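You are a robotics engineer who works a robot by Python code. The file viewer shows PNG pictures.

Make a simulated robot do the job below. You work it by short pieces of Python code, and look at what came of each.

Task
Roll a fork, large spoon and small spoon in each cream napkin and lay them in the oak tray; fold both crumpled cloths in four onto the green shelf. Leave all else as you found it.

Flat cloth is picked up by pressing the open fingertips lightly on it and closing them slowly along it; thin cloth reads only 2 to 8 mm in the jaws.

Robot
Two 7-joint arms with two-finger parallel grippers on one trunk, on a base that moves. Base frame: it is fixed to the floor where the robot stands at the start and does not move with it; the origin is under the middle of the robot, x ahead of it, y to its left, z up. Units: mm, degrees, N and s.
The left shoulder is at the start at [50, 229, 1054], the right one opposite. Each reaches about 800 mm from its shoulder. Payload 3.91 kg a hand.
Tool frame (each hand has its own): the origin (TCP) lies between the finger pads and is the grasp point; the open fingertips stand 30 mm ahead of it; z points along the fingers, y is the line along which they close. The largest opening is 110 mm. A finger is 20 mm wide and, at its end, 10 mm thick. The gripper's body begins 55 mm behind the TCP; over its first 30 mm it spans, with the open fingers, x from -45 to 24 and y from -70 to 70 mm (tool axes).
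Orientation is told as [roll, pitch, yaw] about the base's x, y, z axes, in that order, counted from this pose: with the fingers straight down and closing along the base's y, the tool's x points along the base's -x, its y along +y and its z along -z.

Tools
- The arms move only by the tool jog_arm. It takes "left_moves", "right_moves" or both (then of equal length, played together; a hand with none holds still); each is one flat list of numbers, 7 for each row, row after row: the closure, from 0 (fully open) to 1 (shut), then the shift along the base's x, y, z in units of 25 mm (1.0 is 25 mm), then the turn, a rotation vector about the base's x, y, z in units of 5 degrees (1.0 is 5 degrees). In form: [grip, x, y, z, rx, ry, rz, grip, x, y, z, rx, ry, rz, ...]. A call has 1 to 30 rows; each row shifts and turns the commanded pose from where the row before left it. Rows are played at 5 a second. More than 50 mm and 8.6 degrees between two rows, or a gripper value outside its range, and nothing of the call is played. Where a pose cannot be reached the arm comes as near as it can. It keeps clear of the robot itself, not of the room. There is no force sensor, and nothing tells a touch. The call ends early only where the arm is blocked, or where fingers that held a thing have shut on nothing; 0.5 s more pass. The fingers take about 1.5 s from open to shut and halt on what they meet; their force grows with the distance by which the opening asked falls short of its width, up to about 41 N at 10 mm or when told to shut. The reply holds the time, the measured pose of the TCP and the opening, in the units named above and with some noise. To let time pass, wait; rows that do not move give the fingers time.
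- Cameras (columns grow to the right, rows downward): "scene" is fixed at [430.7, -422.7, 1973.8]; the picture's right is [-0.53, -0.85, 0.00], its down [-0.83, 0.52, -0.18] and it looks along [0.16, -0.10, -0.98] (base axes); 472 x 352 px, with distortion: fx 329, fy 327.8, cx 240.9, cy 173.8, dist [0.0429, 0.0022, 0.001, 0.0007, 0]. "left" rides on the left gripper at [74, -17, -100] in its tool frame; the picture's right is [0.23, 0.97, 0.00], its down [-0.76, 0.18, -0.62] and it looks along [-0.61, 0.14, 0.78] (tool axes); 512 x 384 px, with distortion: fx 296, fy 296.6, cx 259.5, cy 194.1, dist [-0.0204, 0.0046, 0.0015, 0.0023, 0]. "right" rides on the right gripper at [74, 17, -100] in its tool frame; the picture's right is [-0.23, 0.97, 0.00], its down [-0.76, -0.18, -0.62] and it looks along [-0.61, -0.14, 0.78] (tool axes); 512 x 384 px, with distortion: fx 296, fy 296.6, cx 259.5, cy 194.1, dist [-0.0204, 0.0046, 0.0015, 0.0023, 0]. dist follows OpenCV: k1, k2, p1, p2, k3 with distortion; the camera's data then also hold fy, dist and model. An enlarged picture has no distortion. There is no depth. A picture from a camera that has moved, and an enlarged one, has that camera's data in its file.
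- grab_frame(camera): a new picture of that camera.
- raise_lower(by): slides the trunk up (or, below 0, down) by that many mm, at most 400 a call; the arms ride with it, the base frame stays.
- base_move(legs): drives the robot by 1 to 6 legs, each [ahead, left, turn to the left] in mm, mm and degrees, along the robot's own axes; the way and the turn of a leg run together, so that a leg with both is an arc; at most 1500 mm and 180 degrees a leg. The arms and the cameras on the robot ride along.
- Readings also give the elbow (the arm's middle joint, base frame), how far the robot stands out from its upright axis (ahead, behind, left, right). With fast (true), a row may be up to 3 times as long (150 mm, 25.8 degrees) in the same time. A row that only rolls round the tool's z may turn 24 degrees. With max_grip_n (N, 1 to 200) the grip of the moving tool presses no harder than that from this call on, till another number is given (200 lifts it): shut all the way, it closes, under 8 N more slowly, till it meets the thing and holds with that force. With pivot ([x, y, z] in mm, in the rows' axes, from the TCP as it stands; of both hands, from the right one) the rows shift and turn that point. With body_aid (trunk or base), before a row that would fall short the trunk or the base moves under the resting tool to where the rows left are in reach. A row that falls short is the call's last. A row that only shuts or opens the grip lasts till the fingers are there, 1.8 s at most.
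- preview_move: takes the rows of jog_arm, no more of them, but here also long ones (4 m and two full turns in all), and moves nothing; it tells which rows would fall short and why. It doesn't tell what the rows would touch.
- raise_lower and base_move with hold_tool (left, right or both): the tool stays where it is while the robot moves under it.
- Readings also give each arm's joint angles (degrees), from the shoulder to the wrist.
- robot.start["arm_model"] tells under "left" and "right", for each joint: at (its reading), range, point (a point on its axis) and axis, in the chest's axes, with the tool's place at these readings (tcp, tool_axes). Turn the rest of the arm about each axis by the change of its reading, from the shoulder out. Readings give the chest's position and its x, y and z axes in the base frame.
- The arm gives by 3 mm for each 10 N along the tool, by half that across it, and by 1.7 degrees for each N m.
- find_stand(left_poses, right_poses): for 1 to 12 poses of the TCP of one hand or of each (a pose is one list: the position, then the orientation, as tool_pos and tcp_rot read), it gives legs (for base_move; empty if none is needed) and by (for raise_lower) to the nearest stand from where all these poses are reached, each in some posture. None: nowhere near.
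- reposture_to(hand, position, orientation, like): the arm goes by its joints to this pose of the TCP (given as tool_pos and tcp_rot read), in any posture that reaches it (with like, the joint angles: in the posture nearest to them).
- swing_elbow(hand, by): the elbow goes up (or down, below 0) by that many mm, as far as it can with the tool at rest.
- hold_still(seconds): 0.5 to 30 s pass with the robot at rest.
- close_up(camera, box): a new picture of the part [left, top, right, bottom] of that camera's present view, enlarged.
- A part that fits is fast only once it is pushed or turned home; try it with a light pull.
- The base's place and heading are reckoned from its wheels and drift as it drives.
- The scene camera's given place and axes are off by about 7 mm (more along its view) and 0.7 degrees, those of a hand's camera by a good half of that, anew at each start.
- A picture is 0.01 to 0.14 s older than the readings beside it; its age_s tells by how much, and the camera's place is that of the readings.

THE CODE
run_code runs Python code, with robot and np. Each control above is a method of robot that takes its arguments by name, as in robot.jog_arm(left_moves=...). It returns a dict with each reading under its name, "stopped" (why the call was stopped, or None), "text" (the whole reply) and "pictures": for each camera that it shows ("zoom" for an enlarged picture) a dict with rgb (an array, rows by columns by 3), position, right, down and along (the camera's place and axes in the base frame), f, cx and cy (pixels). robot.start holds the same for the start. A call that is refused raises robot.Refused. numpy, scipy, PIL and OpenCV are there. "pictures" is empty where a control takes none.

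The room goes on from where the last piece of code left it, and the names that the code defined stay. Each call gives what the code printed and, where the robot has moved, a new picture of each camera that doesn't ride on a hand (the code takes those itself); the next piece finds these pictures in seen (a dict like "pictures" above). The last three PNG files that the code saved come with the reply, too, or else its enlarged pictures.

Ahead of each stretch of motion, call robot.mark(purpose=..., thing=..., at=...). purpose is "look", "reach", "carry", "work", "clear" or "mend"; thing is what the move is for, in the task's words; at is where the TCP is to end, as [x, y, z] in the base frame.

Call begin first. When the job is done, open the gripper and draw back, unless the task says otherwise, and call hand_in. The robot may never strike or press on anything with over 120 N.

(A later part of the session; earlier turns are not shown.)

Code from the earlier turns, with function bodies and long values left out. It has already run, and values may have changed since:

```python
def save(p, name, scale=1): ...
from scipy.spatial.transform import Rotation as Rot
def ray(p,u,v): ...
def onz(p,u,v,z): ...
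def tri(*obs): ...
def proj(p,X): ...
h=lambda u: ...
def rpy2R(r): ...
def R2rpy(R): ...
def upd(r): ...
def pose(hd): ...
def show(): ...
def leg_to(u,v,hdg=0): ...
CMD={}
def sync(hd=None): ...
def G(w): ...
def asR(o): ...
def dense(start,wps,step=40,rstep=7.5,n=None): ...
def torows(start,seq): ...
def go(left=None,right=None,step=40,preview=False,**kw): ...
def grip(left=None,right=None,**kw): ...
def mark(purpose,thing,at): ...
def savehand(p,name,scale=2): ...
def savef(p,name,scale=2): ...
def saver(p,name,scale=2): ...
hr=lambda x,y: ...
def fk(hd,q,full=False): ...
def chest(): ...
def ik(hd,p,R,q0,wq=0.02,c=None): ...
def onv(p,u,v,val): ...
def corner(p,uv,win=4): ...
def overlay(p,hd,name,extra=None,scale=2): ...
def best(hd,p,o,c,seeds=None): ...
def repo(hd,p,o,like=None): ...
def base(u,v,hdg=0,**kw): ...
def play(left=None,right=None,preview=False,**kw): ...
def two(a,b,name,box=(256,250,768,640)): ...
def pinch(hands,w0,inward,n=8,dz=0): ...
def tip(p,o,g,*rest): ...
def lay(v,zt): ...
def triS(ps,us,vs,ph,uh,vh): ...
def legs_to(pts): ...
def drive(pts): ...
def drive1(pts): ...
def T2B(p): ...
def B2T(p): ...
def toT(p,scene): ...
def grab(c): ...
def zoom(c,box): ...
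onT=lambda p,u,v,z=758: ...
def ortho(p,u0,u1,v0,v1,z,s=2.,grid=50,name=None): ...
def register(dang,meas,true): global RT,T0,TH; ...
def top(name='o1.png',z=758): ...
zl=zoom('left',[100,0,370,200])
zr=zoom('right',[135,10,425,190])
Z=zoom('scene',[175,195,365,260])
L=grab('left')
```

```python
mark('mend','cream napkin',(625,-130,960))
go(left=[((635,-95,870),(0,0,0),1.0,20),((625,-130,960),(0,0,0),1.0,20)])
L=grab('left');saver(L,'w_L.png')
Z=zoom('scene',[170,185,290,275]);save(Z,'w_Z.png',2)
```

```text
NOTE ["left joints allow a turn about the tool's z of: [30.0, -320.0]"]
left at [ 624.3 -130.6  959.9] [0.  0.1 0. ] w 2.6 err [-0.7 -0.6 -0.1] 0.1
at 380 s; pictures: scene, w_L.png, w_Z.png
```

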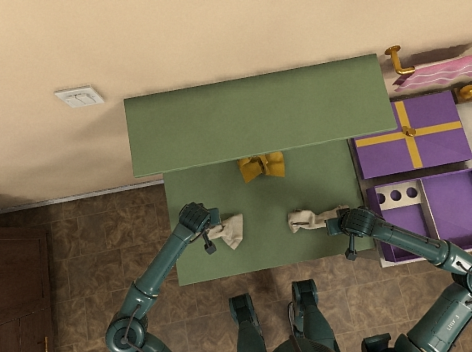

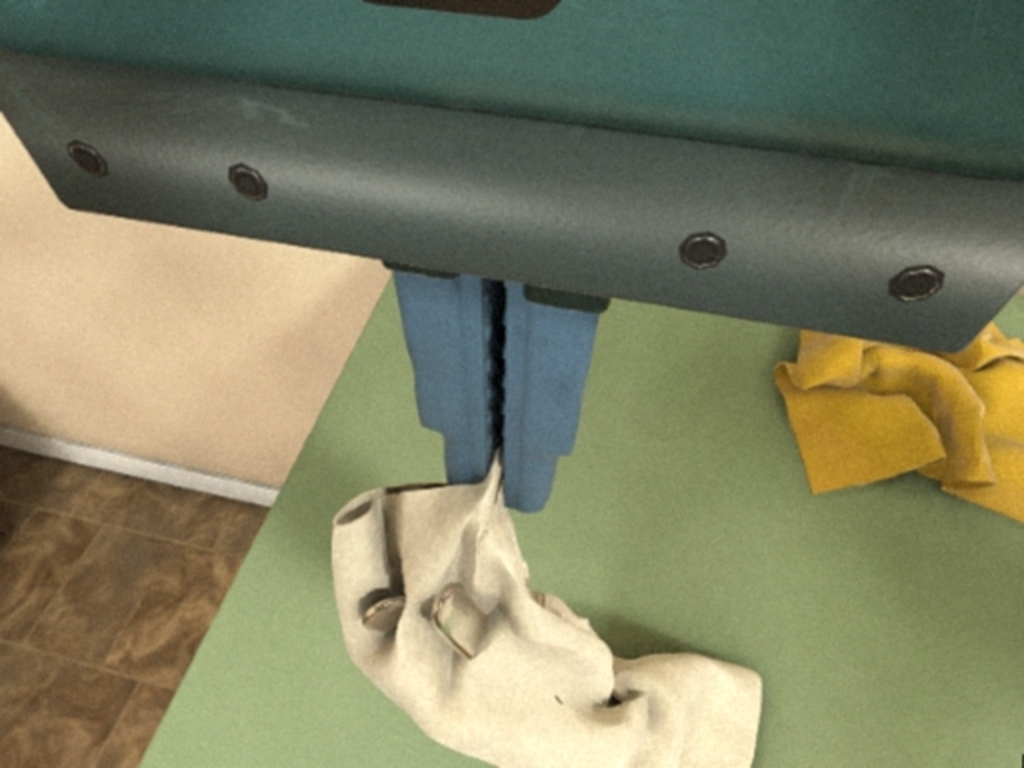

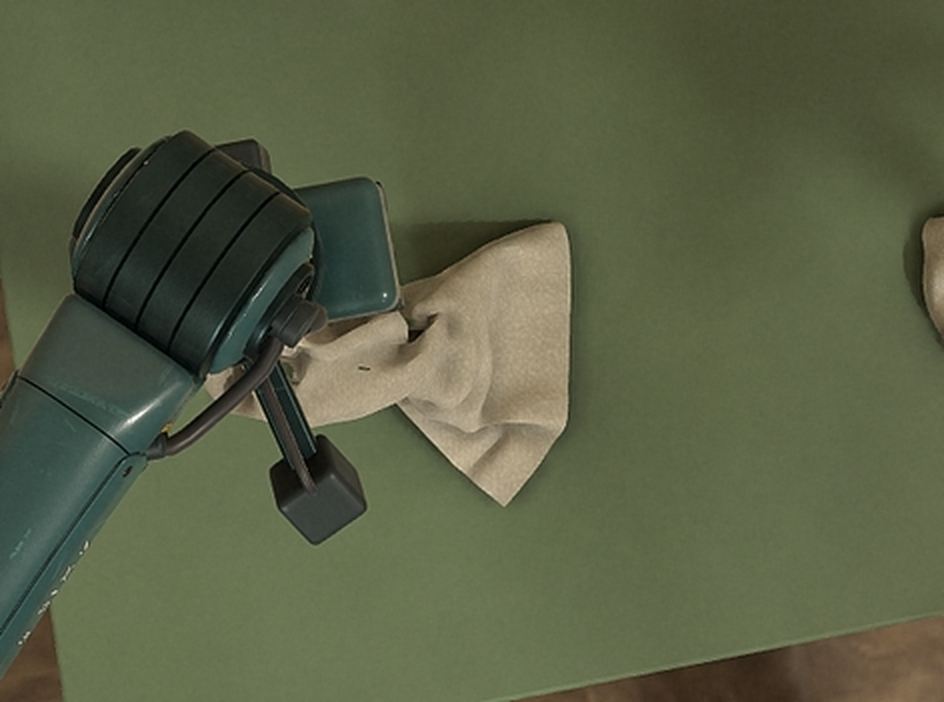

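```python
def Rside(tilt,yaw=90):
    # fingers tilted toward +v by tilt, camera on the upper/-v side
    return Rot.from_euler('x',tilt,degrees=True).as_matrix()@asR((0,0,yaw))
print(Rside(45).round(2))
mark('mend','cream napkin',(610,-200,1050))
go(left=[((610,-200,1050),(0,0,0),1.0,15)],right=[((600,-420,880),Rside(45),G(50))],preview=True)
```

```text
[[-0.  -1.   0. ]
 [-0.7  0.   0.7]
 [-0.7  0.  -0.7]]
PREVIEW every row is in reach
at 381 s; pictures: scene
```

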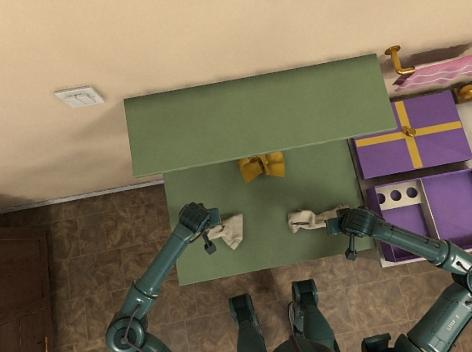

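```python
go(left=[((610,-200,1050),(0,0,0),1.0,15)],right=[((600,-420,880),Rside(40),G(50))])
L=grab('left');saver(L,'x_L.png');Rr=grab('right');saver(Rr,'x_R.png')
Z=zoom('scene',[170,185,290,275]);save(Z,'x_Z.png',2)
```

```text
NOTE ["left joints allow a turn about the tool's z of: [40.0, -320.0]", "right joints allow a turn about the tool's z of: [250.0, -130.0]"]
left at [ 610.  -200.2 1049.3] [0.  0.  0.1] w 2.6 err [ 0.  -0.2 -0.7] 0.1
right at [ 599.4 -420.7  880.2] [  0.3 -40.1  89.7] w 50.5 err [-0.6 -0.7  0.2] 0.3
at 387 s; pictures: scene, x_L.png, x_R.png, x_Z.png
```

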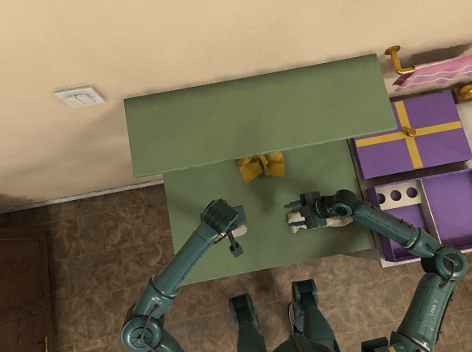

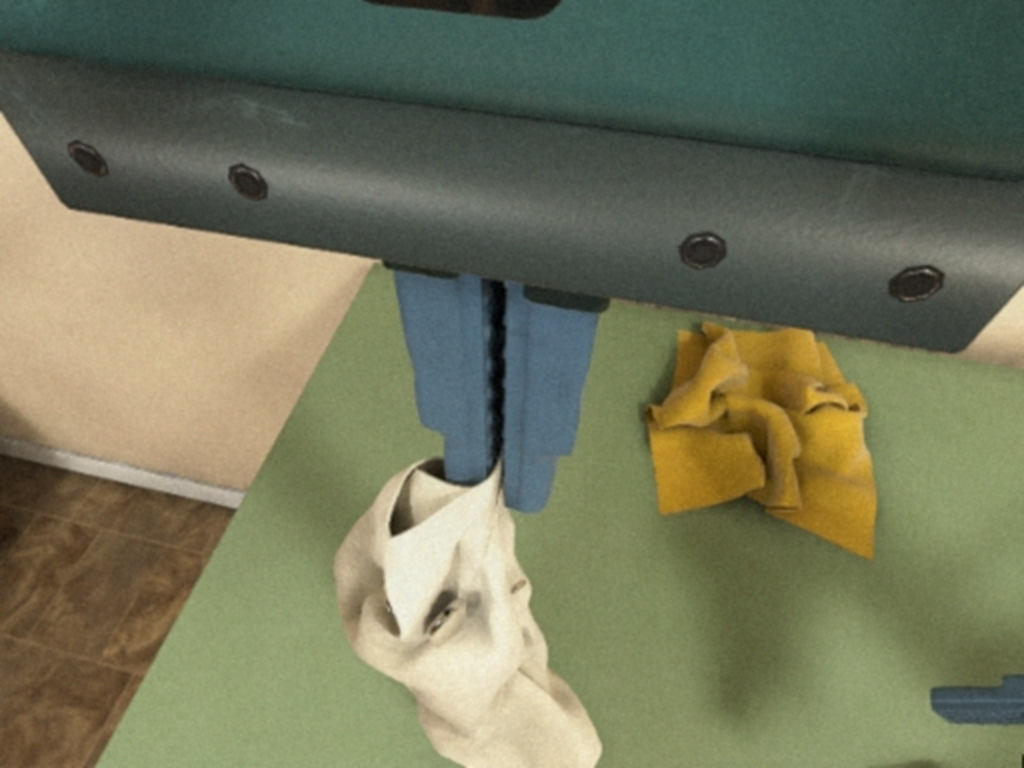

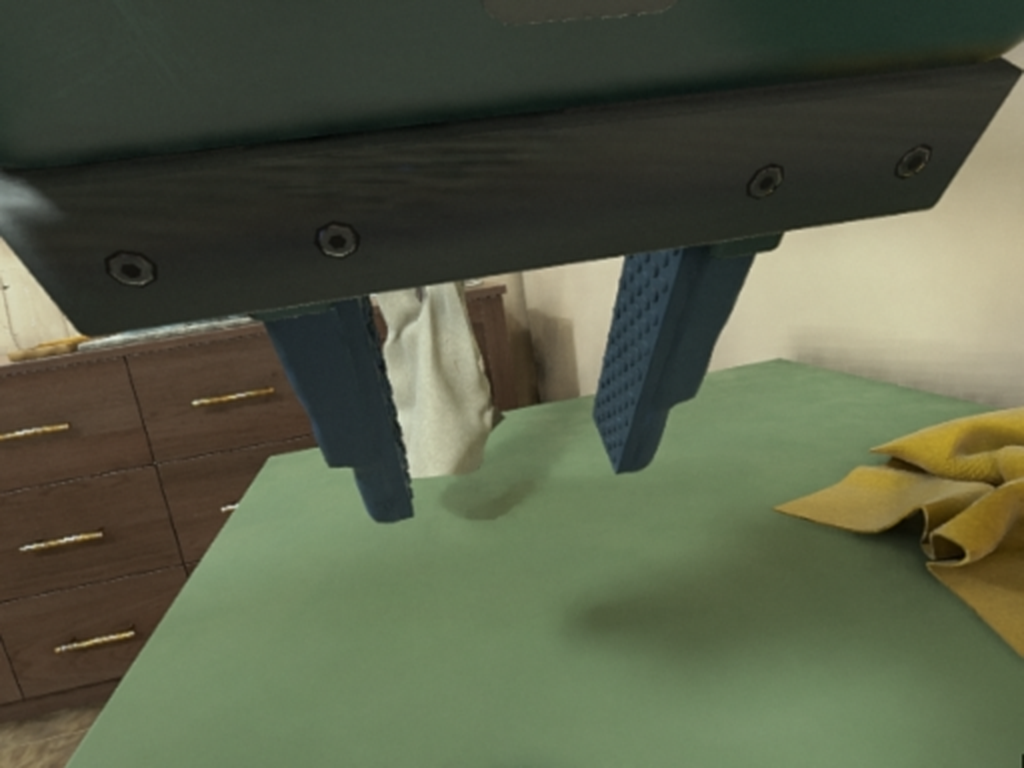

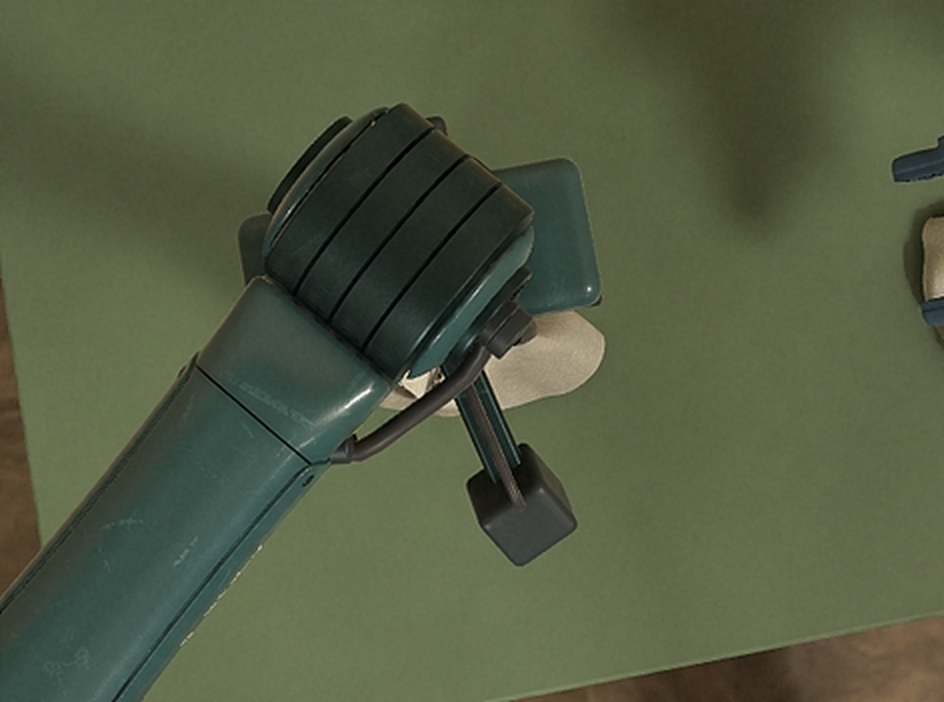

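```python
zl=zoom('left',[190,0,370,170]); saver(zl,'y_L.png',2)
zr=zoom('right',[230,120,370,260]); saver(zr,'y_R.png',2)
import time
upd(robot.hold_still(seconds=3))
zl2=zoom('left',[190,0,370,170]); saver(zl2,'y_L2.png',2)
```

```text
at 390 s; pictures: scene, y_L.png, y_R.png, y_L2.png
```

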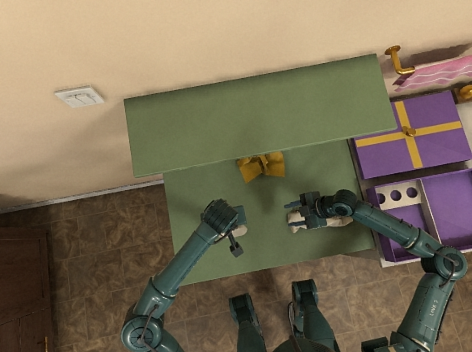

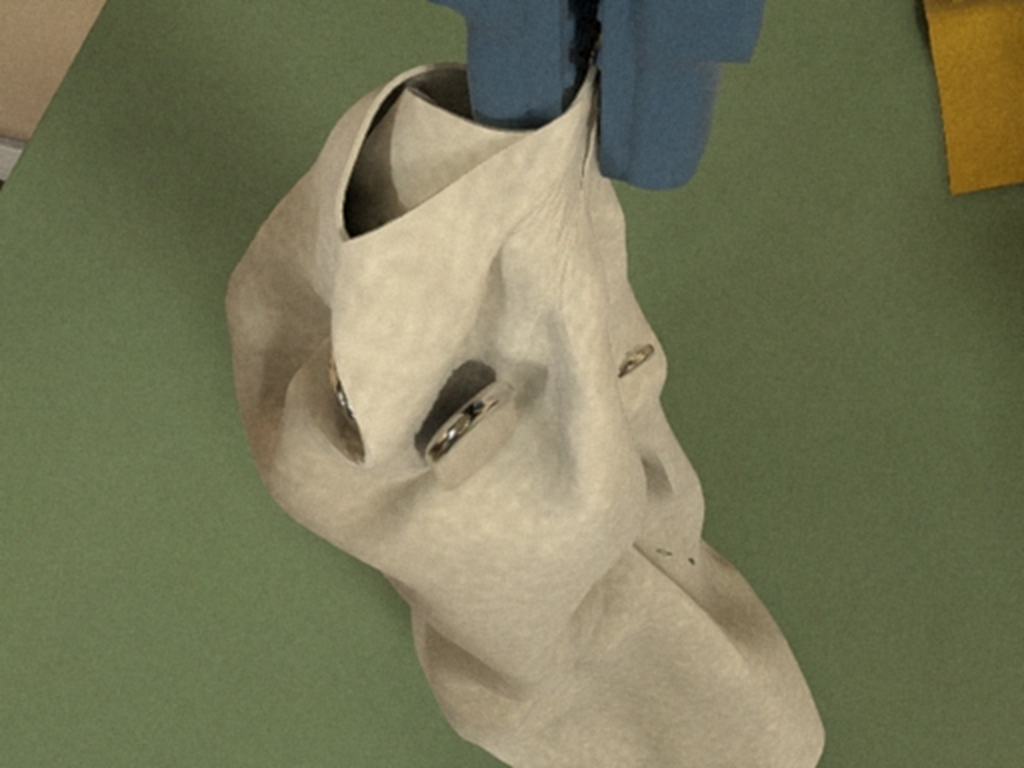

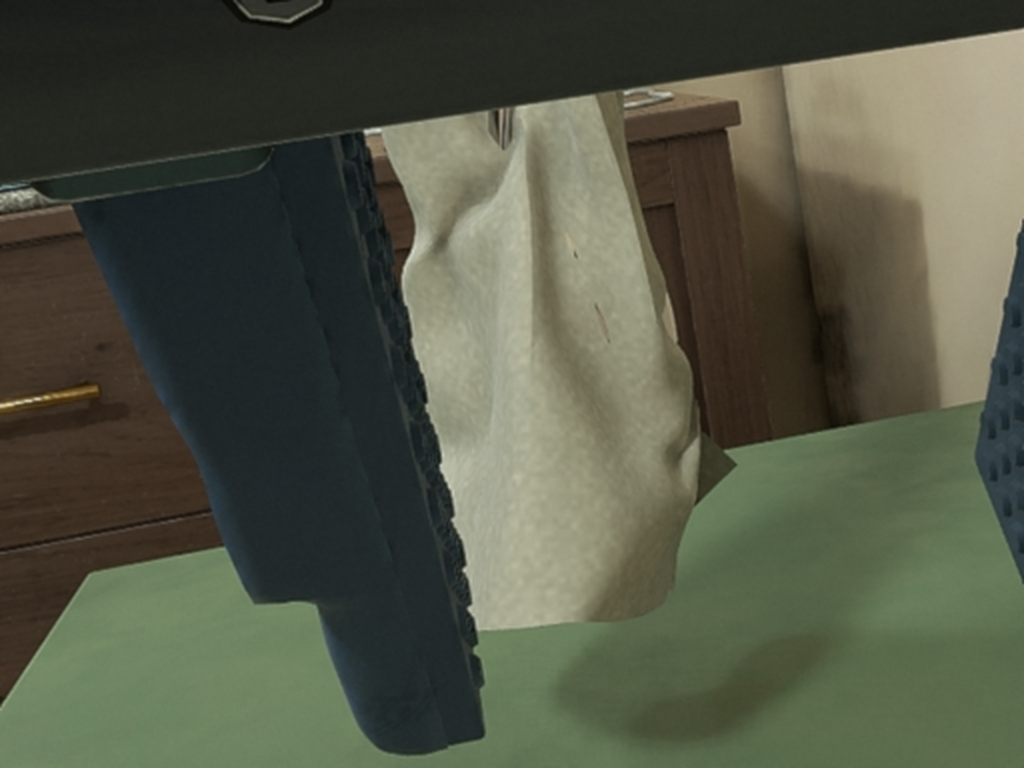

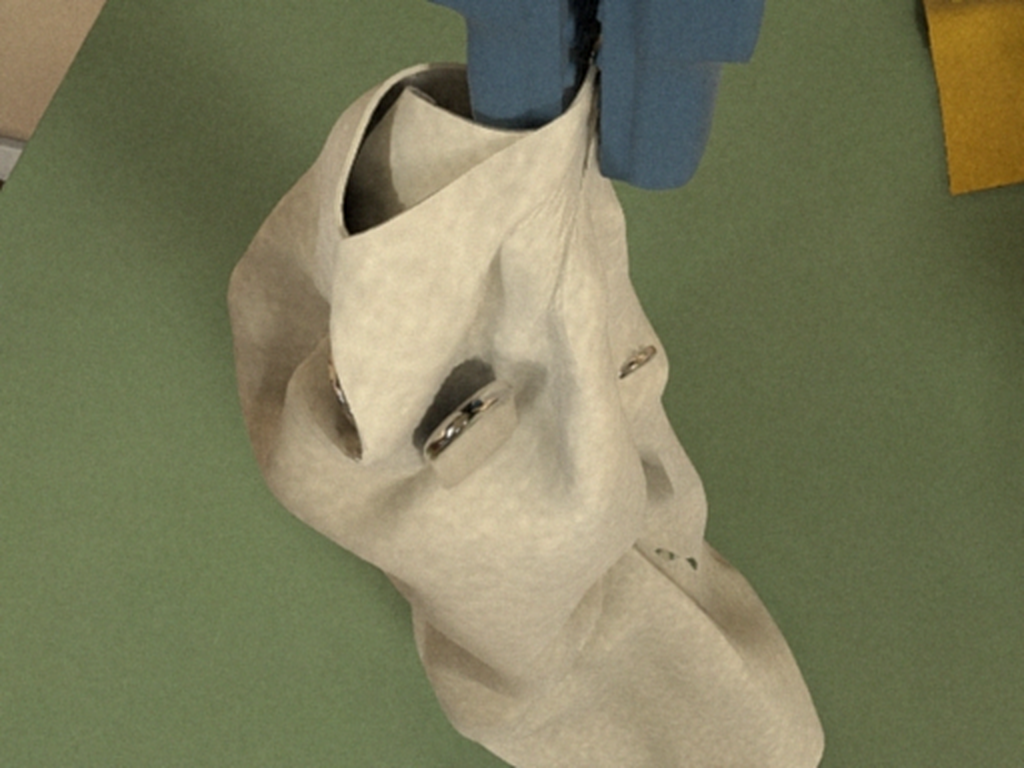

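```python
mark('mend','cream napkin',(660,-75,800))
go(left=[((655,-285,1045),(0,0,0),1.0,25),((657,-270,1000),(0,0,0),1.0,15),((660,-160,935),(0,0,0),1.0,20),((660,-95,850),(0,0,0),1.0,20),((660,-72,803),(0,0,0),1.0,15)],
   right=[((620,-470,890),Rside(35),G(50)),((640,-400,860),Rside(20),G(60))])
L=grab('left');saver(L,'z_L.png');Rr=grab('right');saver(Rr,'z_R.png')
Z=top('z_top.png')
```

```text
NOTE ["left joints allow a turn about the tool's z of: [20.0, -330.0]", "right joints allow a turn about the tool's z of: [230.0, -130.0]"]
left at [659.3 -72.7 802.5] [0.  0.1 0.1] w 2.6 err [-0.7 -0.7 -0.5] 0.1
right at [ 639.3 -401.   860.4] [  0.2 -20.3  89.8] w 59.7 err [-0.7 -1.   0.4] 0.4
at 396 s; pictures: scene, z_L.png, z_R.png, z_top.png
```

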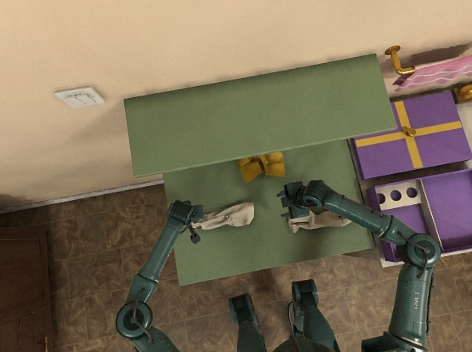

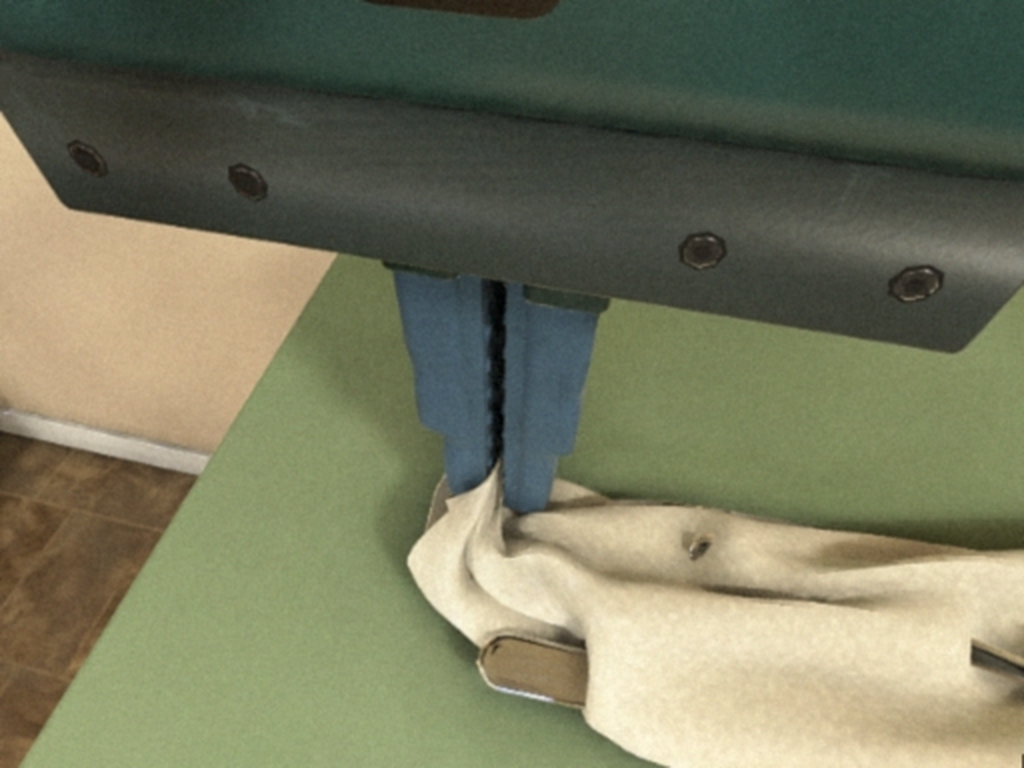

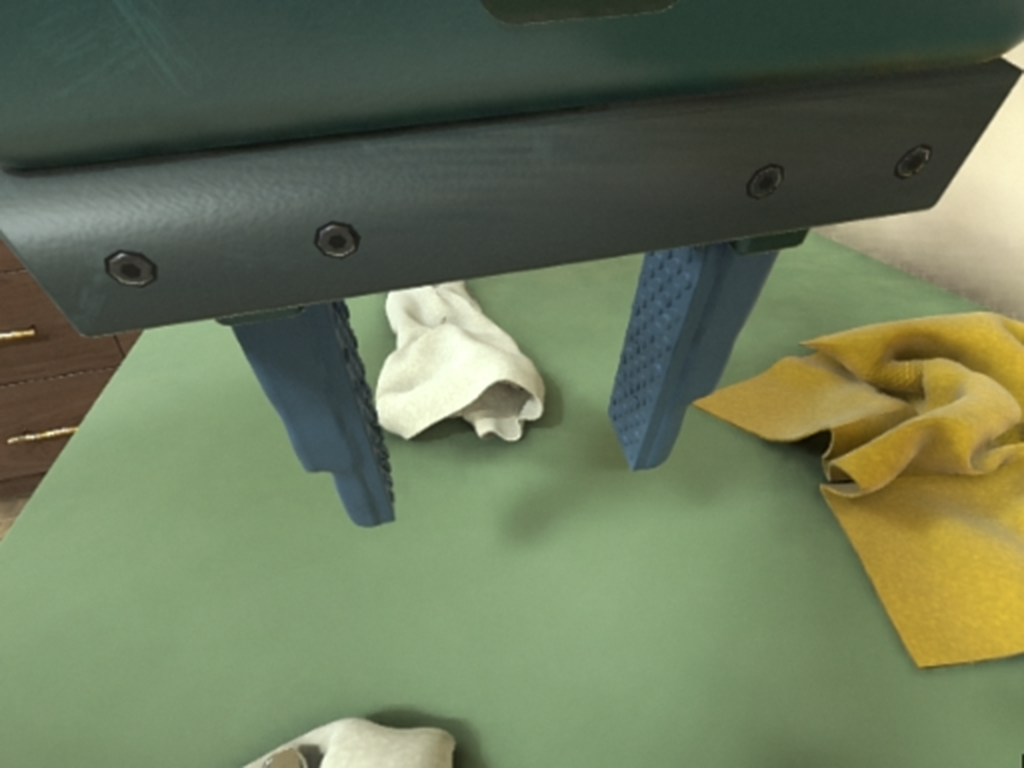

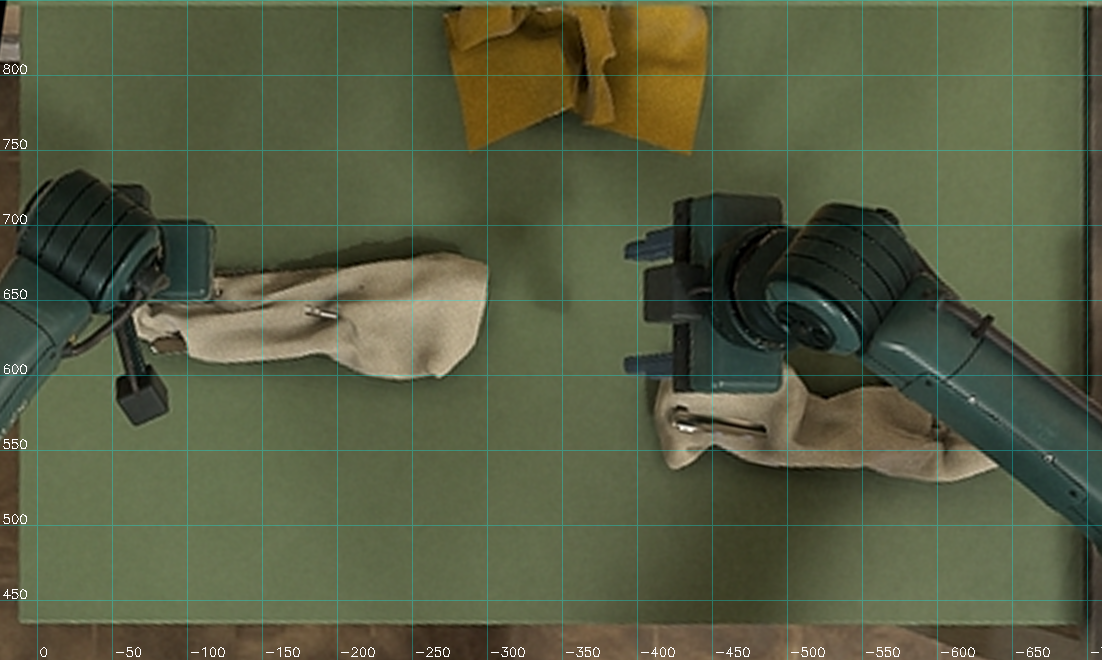

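```python
zr=zoom('right',[220,145,345,245]); saver(zr,'a1_R.png',2)
Z=zoom('scene',[190,190,270,240]); ortho(Z,580,710,-330,-40,775,4,grid=20,name='a1_top.png')
```

```text
at 396 s; pictures: a1_R.png, a1_top.png
```

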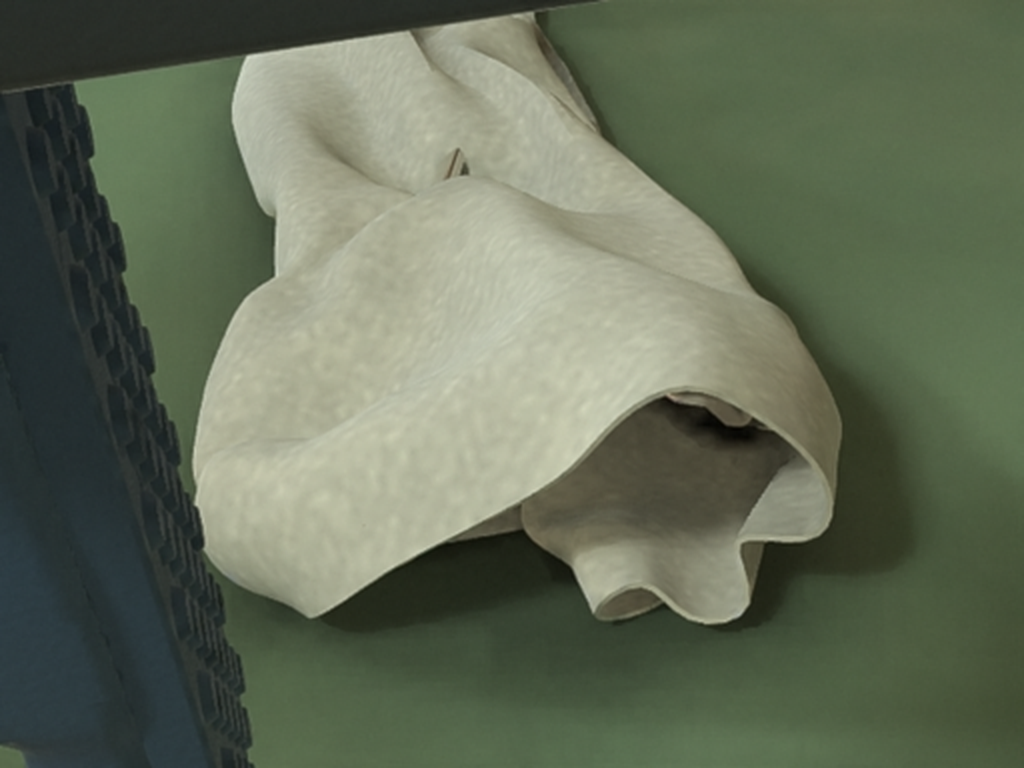

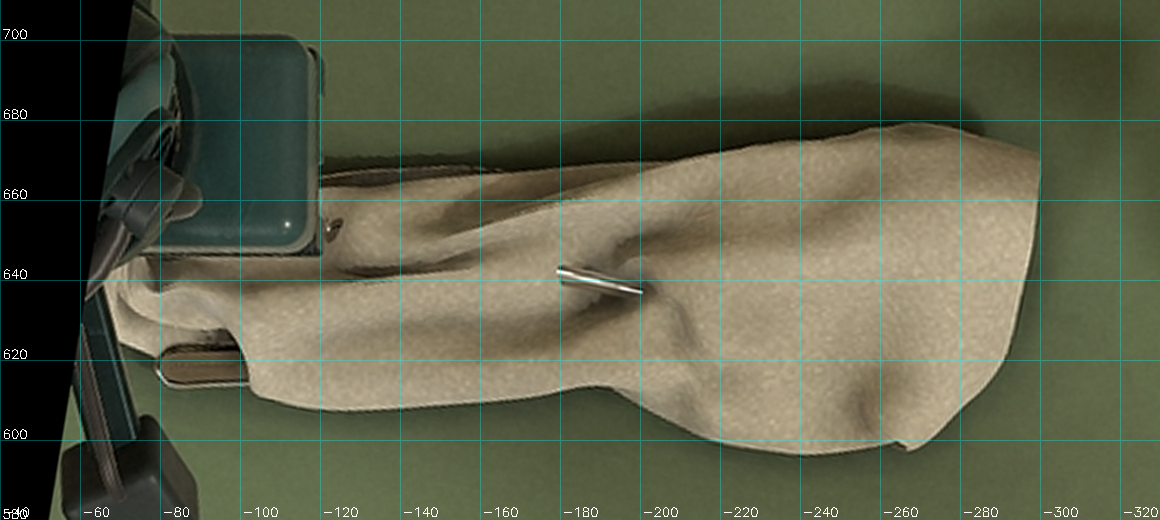

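```python
def onv(p,px,py,v):
    a=onT(p,px,py,758); c=np.array(p['position']); t=(v-c[1])/(a[1]-c[1]); return c+t*(a-c)
for nm,(x,y) in dict(arch=(680,390),nearlow=(315,615),mid=(520,500),far=(835,500),bot=(715,622),bot2=(610,620),head=(715,408),hump=(470,180)).items():
    print(nm,onT(zr,*hr(x,y),758),[onv(zr,*hr(x,y),v).round() for v in (-298,-265)], onv(zr,*hr(x,y),-215).round())
print(Rr['position'])
```

```text
arch [ 667.6 -230.6  758. ] [array([ 656., -298.,  800.]), array([ 662., -265.,  779.])] [ 670. -215.  748.]
nearlow [ 612.2 -267.5  758. ] [array([ 613., -298.,  780.]), array([ 612., -265.,  756.])] [ 610. -215.  720.]
mid [ 641.1 -250.7  758. ] [array([ 638., -298.,  790.]), array([ 640., -265.,  768.])] [ 644. -215.  734.]
far [ 681.2 -264.6  758. ] [array([ 673., -298.,  782.]), array([ 681., -265.,  758.])] [ 693. -215.  723.]
bot [ 660.1 -285.1  758. ] [array([ 658., -298.,  768.]), array([ 664., -265.,  742.])] [ 672. -215.  704.]
bot2 [ 647.8 -280.6  758. ] [array([ 646., -298.,  771.]), array([ 650., -265.,  746.])] [ 655. -215.  708.]
head [ 671.3 -237.   758. ] [array([ 660., -298.,  797.]), array([ 666., -265.,  776.])] [ 675. -215.  744.]
hump [ 648. -151.  758.] [array([ 637., -298.,  829.]), array([ 640., -265.,  813.])] [ 643. -215.  789.]
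[ 622.  -504.9  928.6]
at 396 s; pictures: none, as the robot has not moved
```

```python
R25=Rside(25)
mark('mend','cream napkin',(655,-300,808))
go(right=[tip((655,-305,815),R25,G(56),25),tip((655,-287,781),R25,G(56),15)])
play(right=[(CMD['right'][0],R25,G(w)) for w in (42,28,14,0,0,0)],max_grip_n=30)
Rr=grab('right');saver(Rr,'a2_R0.png')
go(right=[tip((650,-262,812),Rside(28),1.0,15),tip((640,-220,825),Rside(30),1.0,15),tip((630,-180,812),Rside(30),1.0,15)])
Rr=grab('right');saver(Rr,'a2_R.png');L=grab('left');saver(L,'a2_L.png')
```

```text
NOTE ["right joints allow a turn about the tool's z of: [220.0, -130.0]"]
right at [ 654.2 -299.9  808.5] [  0.1 -25.   89.9] w 56.8 err [-0.8 -0.2  0.3] 0.1
NOTE ["right joints allow a turn about the tool's z of: [220.0, -130.0]"]
right at [ 654.2 -300.2  808.7] [ -0.  -25.   89.9] w 2.0 err [-0.8 -0.6  0.5] 0.1
NOTE ["right joints allow a turn about the tool's z of: [210.0, -140.0]"]
right at [ 629.  -195.3  838.4] [  0.  -30.1  89.9] w 2.0 err [-1.  -0.3  0.4] 0.1
at 410 s; pictures: scene, a2_R0.png, a2_R.png, a2_L.png
```

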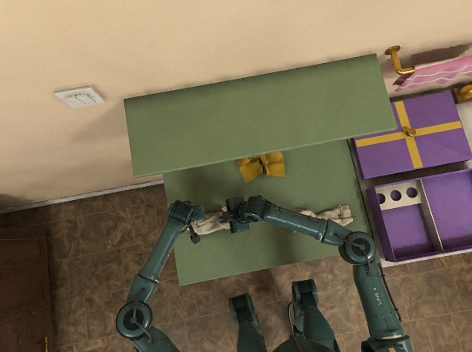

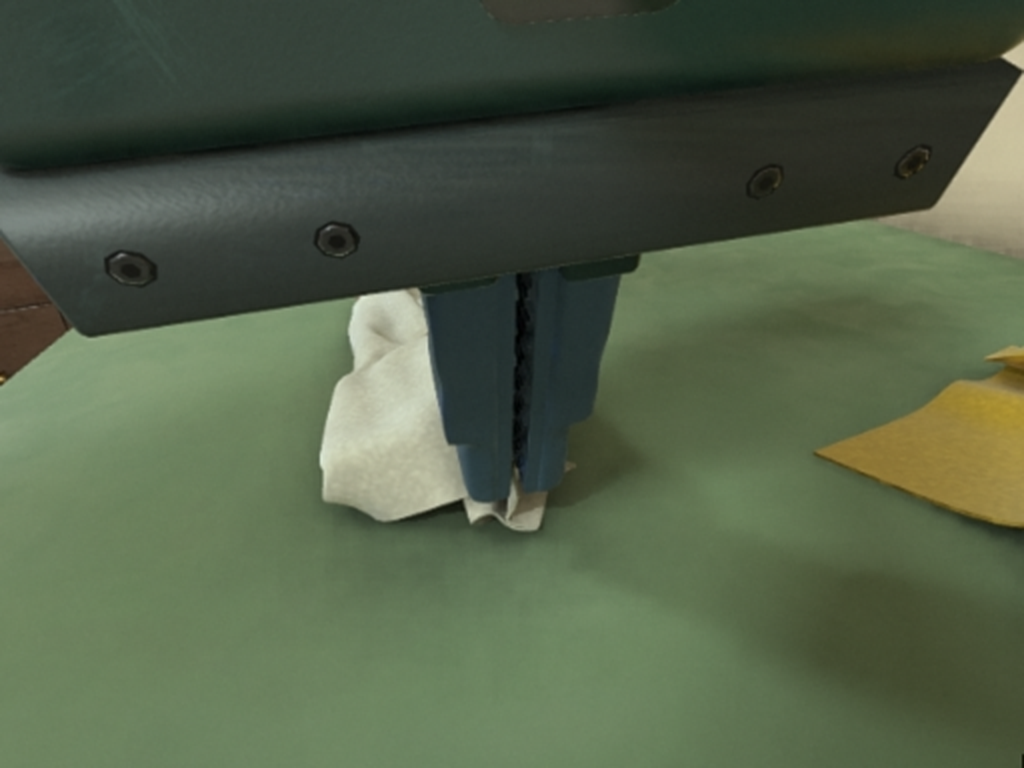

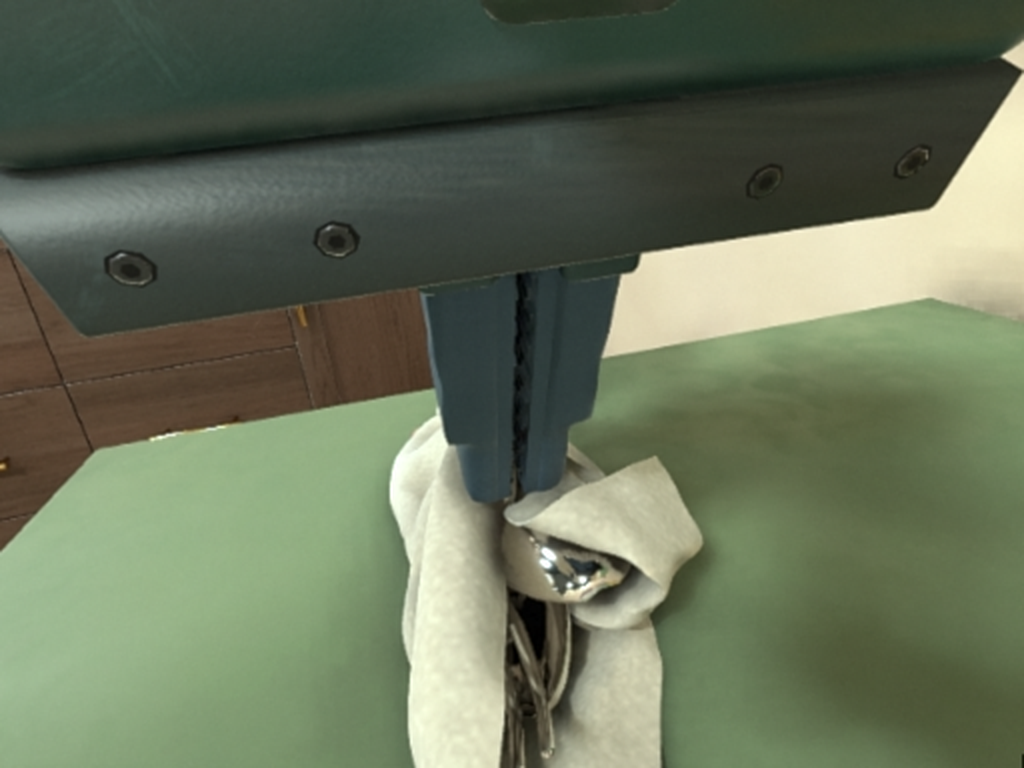

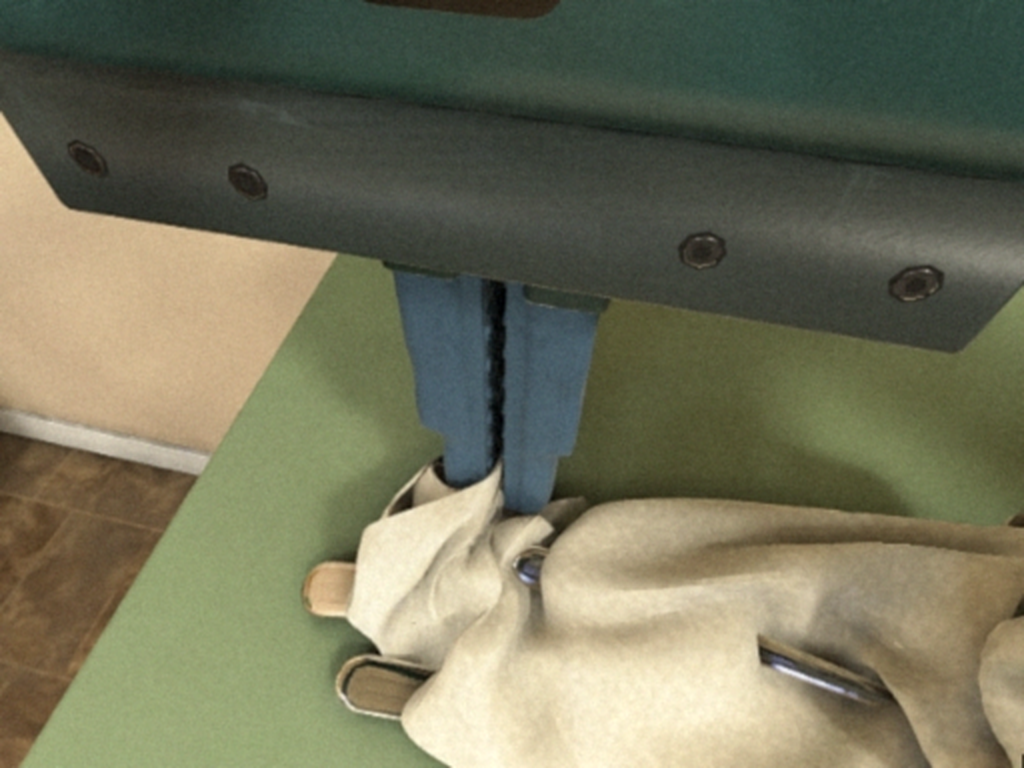

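```python
mark('mend','cutlery',(635,-270,850))
go(right=[tip((625,-168,800),Rside(30),1.0,12),tip((625,-166,800),Rside(30),G(25),1),tip((628,-175,830),Rside(25),G(30),20),tip((635,-255,835),Rside(10),G(40),30)])
Rr=grab('right');saver(Rr,'a3_R.png');L=grab('left');saver(L,'a3_L.png')
zr=zoom('right',[180,20,340,180]); saver(zr,'a3_z.png',2)
```

```text
NOTE ["right joints allow a turn about the tool's z of: [210.0, -140.0]"]
right at [ 634.5 -260.7  864.6] [ 0.3 -9.9 89.8] w 39.9 err [-0.5 -0.5  0.1] 0.3
at 412 s; pictures: scene, a3_R.png, a3_L.png, a3_z.png
```

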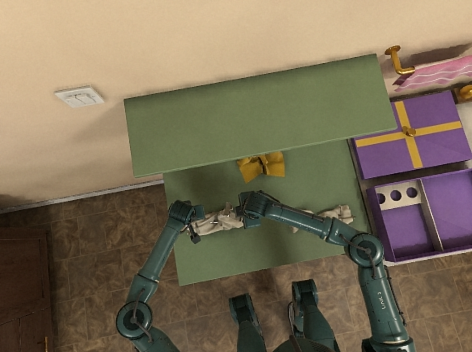

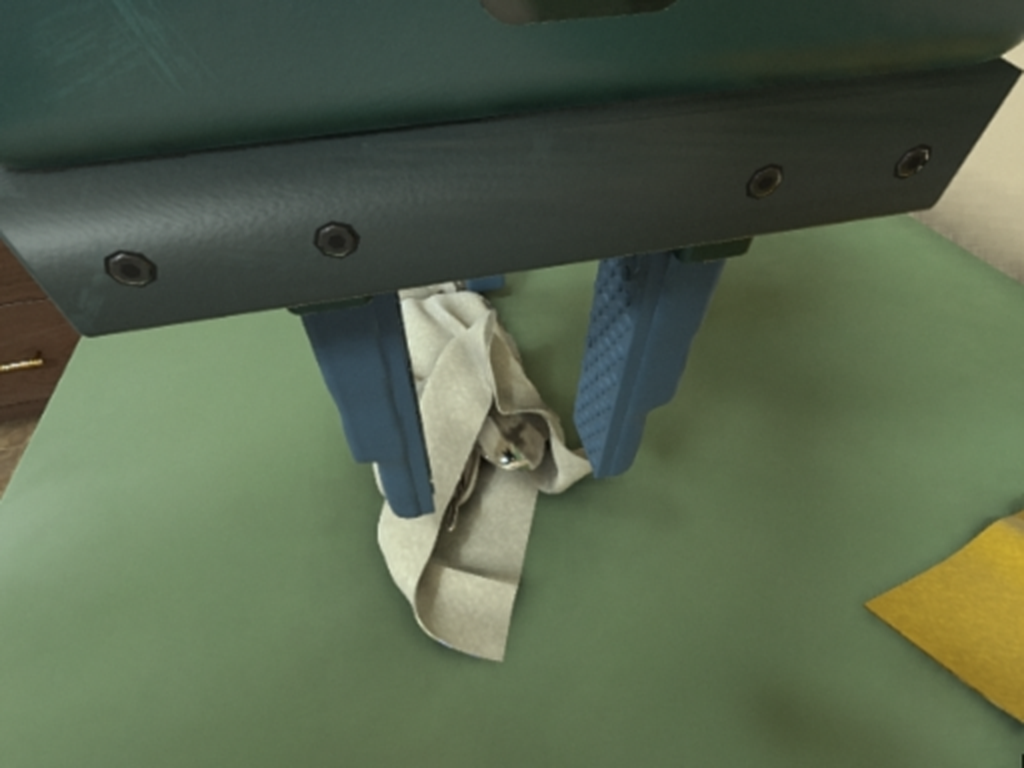

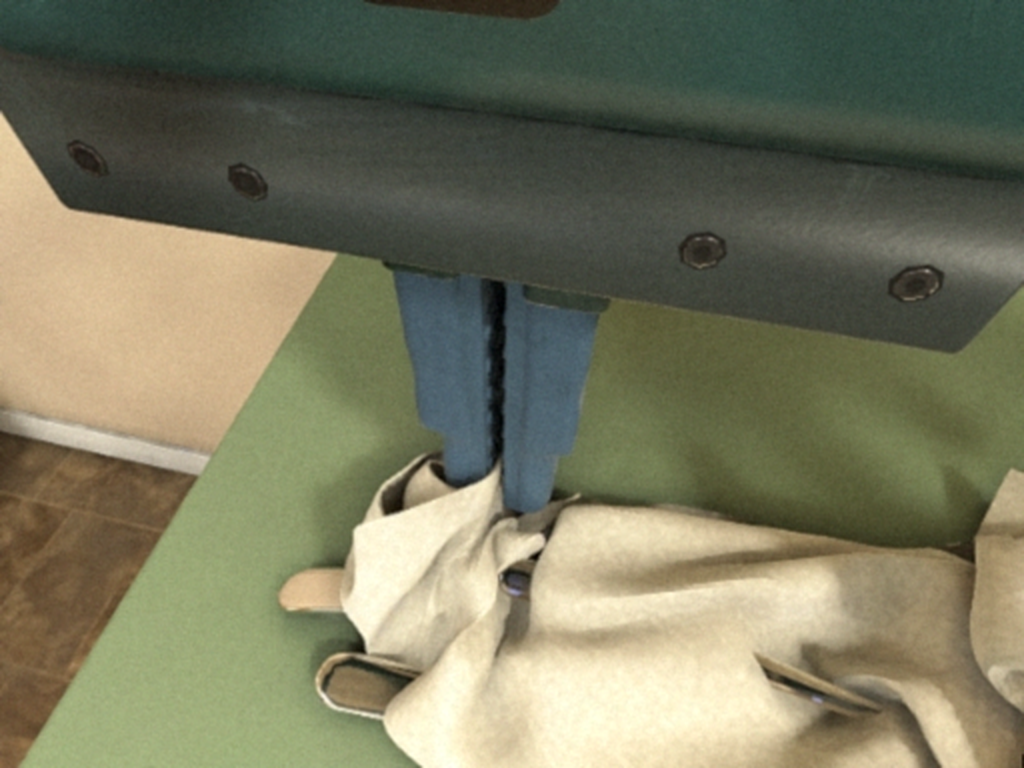

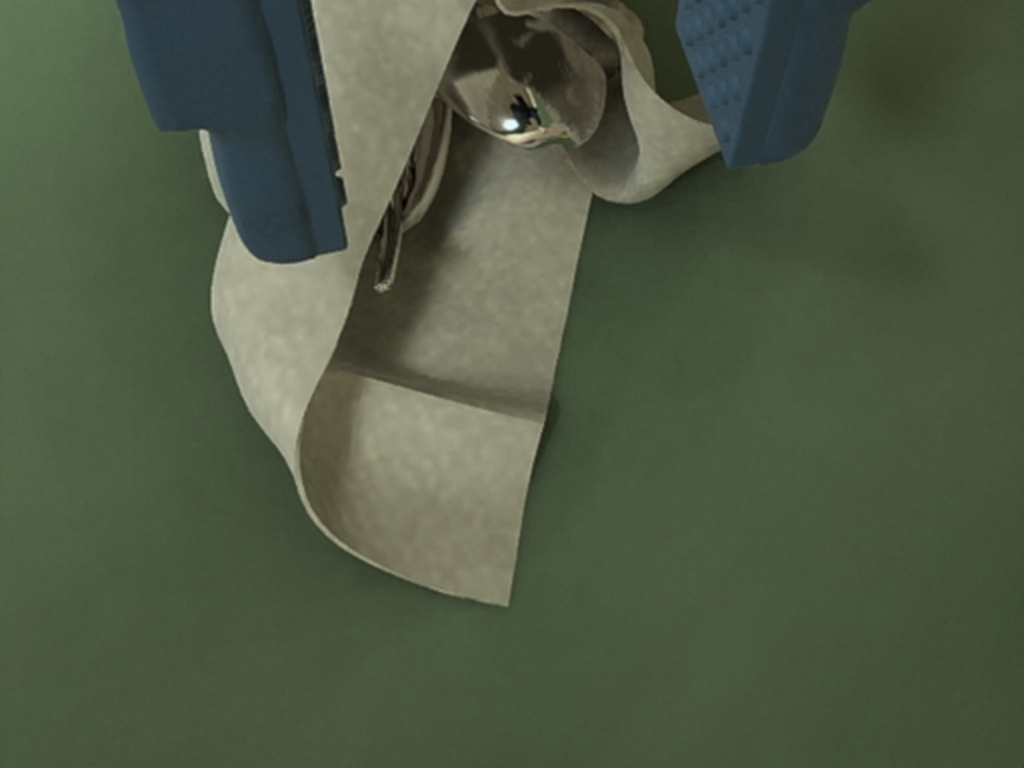

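```python
for nm,(x,y) in dict(forktip=(383,290),smalltip=(405,228),bowltip=(548,147),bowlL=(440,90),bowlR=(607,80),corner=(508,604),wall=(400,185)).items():
    print(nm,[onT(zr,*hr(x,y),z).round() for z in (762,772,782,792)])
Z=zoom('scene',[200,190,270,240]); ortho(Z,580,710,-310,-40,778,4,grid=20,name='a3_top.png')
zr2=zoom('right',[220,120,320,200]); saver(zr2,'a3_z2.png',2)
```

```text
forktip [array([ 619., -220.,  762.]), array([ 619., -227.,  772.]), array([ 619., -234.,  782.]), array([ 618., -241.,  792.])]
smalltip [array([ 624., -210.,  762.]), array([ 624., -217.,  772.]), array([ 623., -225.,  782.]), array([ 623., -232.,  792.])]
bowltip [array([ 651., -199.,  762.]), array([ 649., -207.,  772.]), array([ 647., -215.,  782.]), array([ 646., -223.,  792.])]
bowlL [array([ 635., -182.,  762.]), array([ 634., -191.,  772.]), array([ 634., -200.,  782.]), array([ 633., -208.,  792.])]
bowlR [array([ 665., -187.,  762.]), array([ 662., -196.,  772.]), array([ 660., -205.,  782.]), array([ 657., -213.,  792.])]
corner [array([ 627., -272.,  762.]), array([ 626., -277.,  772.]), array([ 626., -281.,  782.]), array([ 625., -285.,  792.])]
wall [array([ 625., -201.,  762.]), array([ 624., -209.,  772.]), array([ 624., -217.,  782.]), array([ 624., -225.,  792.])]
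at 412 s; pictures: a3_top.png, a3_z2.png
```

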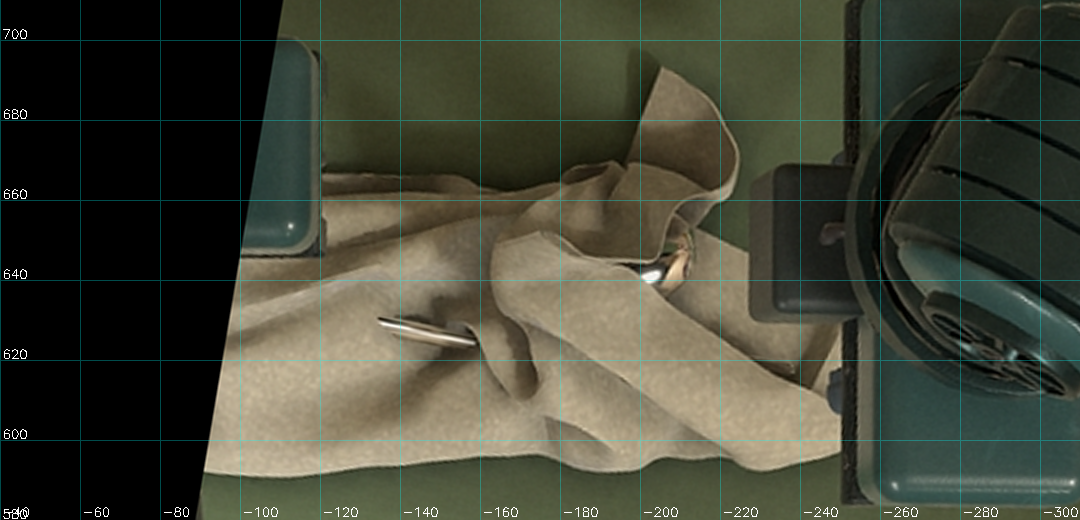

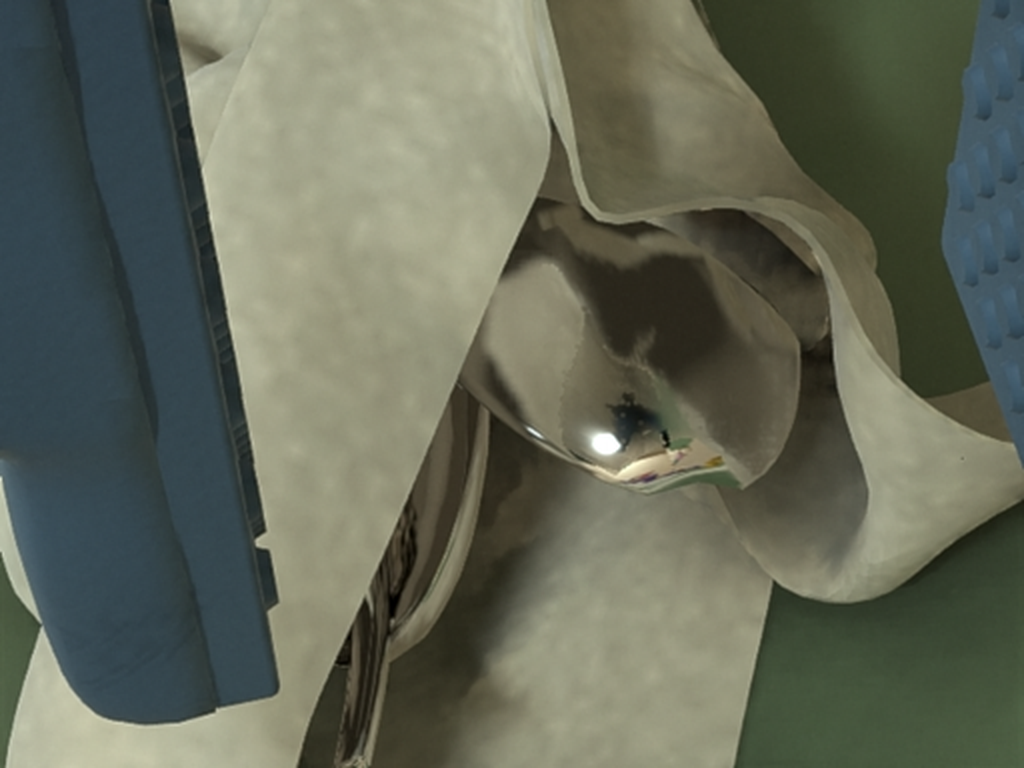

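```python
R15=Rside(15)
mark('mend','fork and large spoon',(622,-220,800))
go(right=[tip((634,-254,800),R15,G(26),20),tip((632,-254,772),R15,G(26),12),tip((622,-246,771),R15,G(26),8),tip((622,-212,771),R15,G(26),10)])
Rr=grab('right');saver(Rr,'a4_R0.png')
grip(right=1.0,max_grip_n=200)
Rr=grab('right');saver(Rr,'a4_R.png');L=grab('left');saver(L,'a4_L.png')
```

```text
NOTE ["right joints allow a turn about the tool's z of: [200.0, -140.0]"]
right at [ 621.5 -220.7  800.3] [  0.1 -14.7  89.9] w 25.7 err [-0.5 -1.   0.3] 0.3
NOTE ["right joints allow a turn about the tool's z of: [200.0, -140.0]"]
right at [ 621.3 -219.1  804.4] [ -0.1 -15.7  89.8] w 2.0 err [-0.7  0.7  4.4] 0.7
at 416 s; pictures: scene, a4_R0.png, a4_R.png, a4_L.png
```

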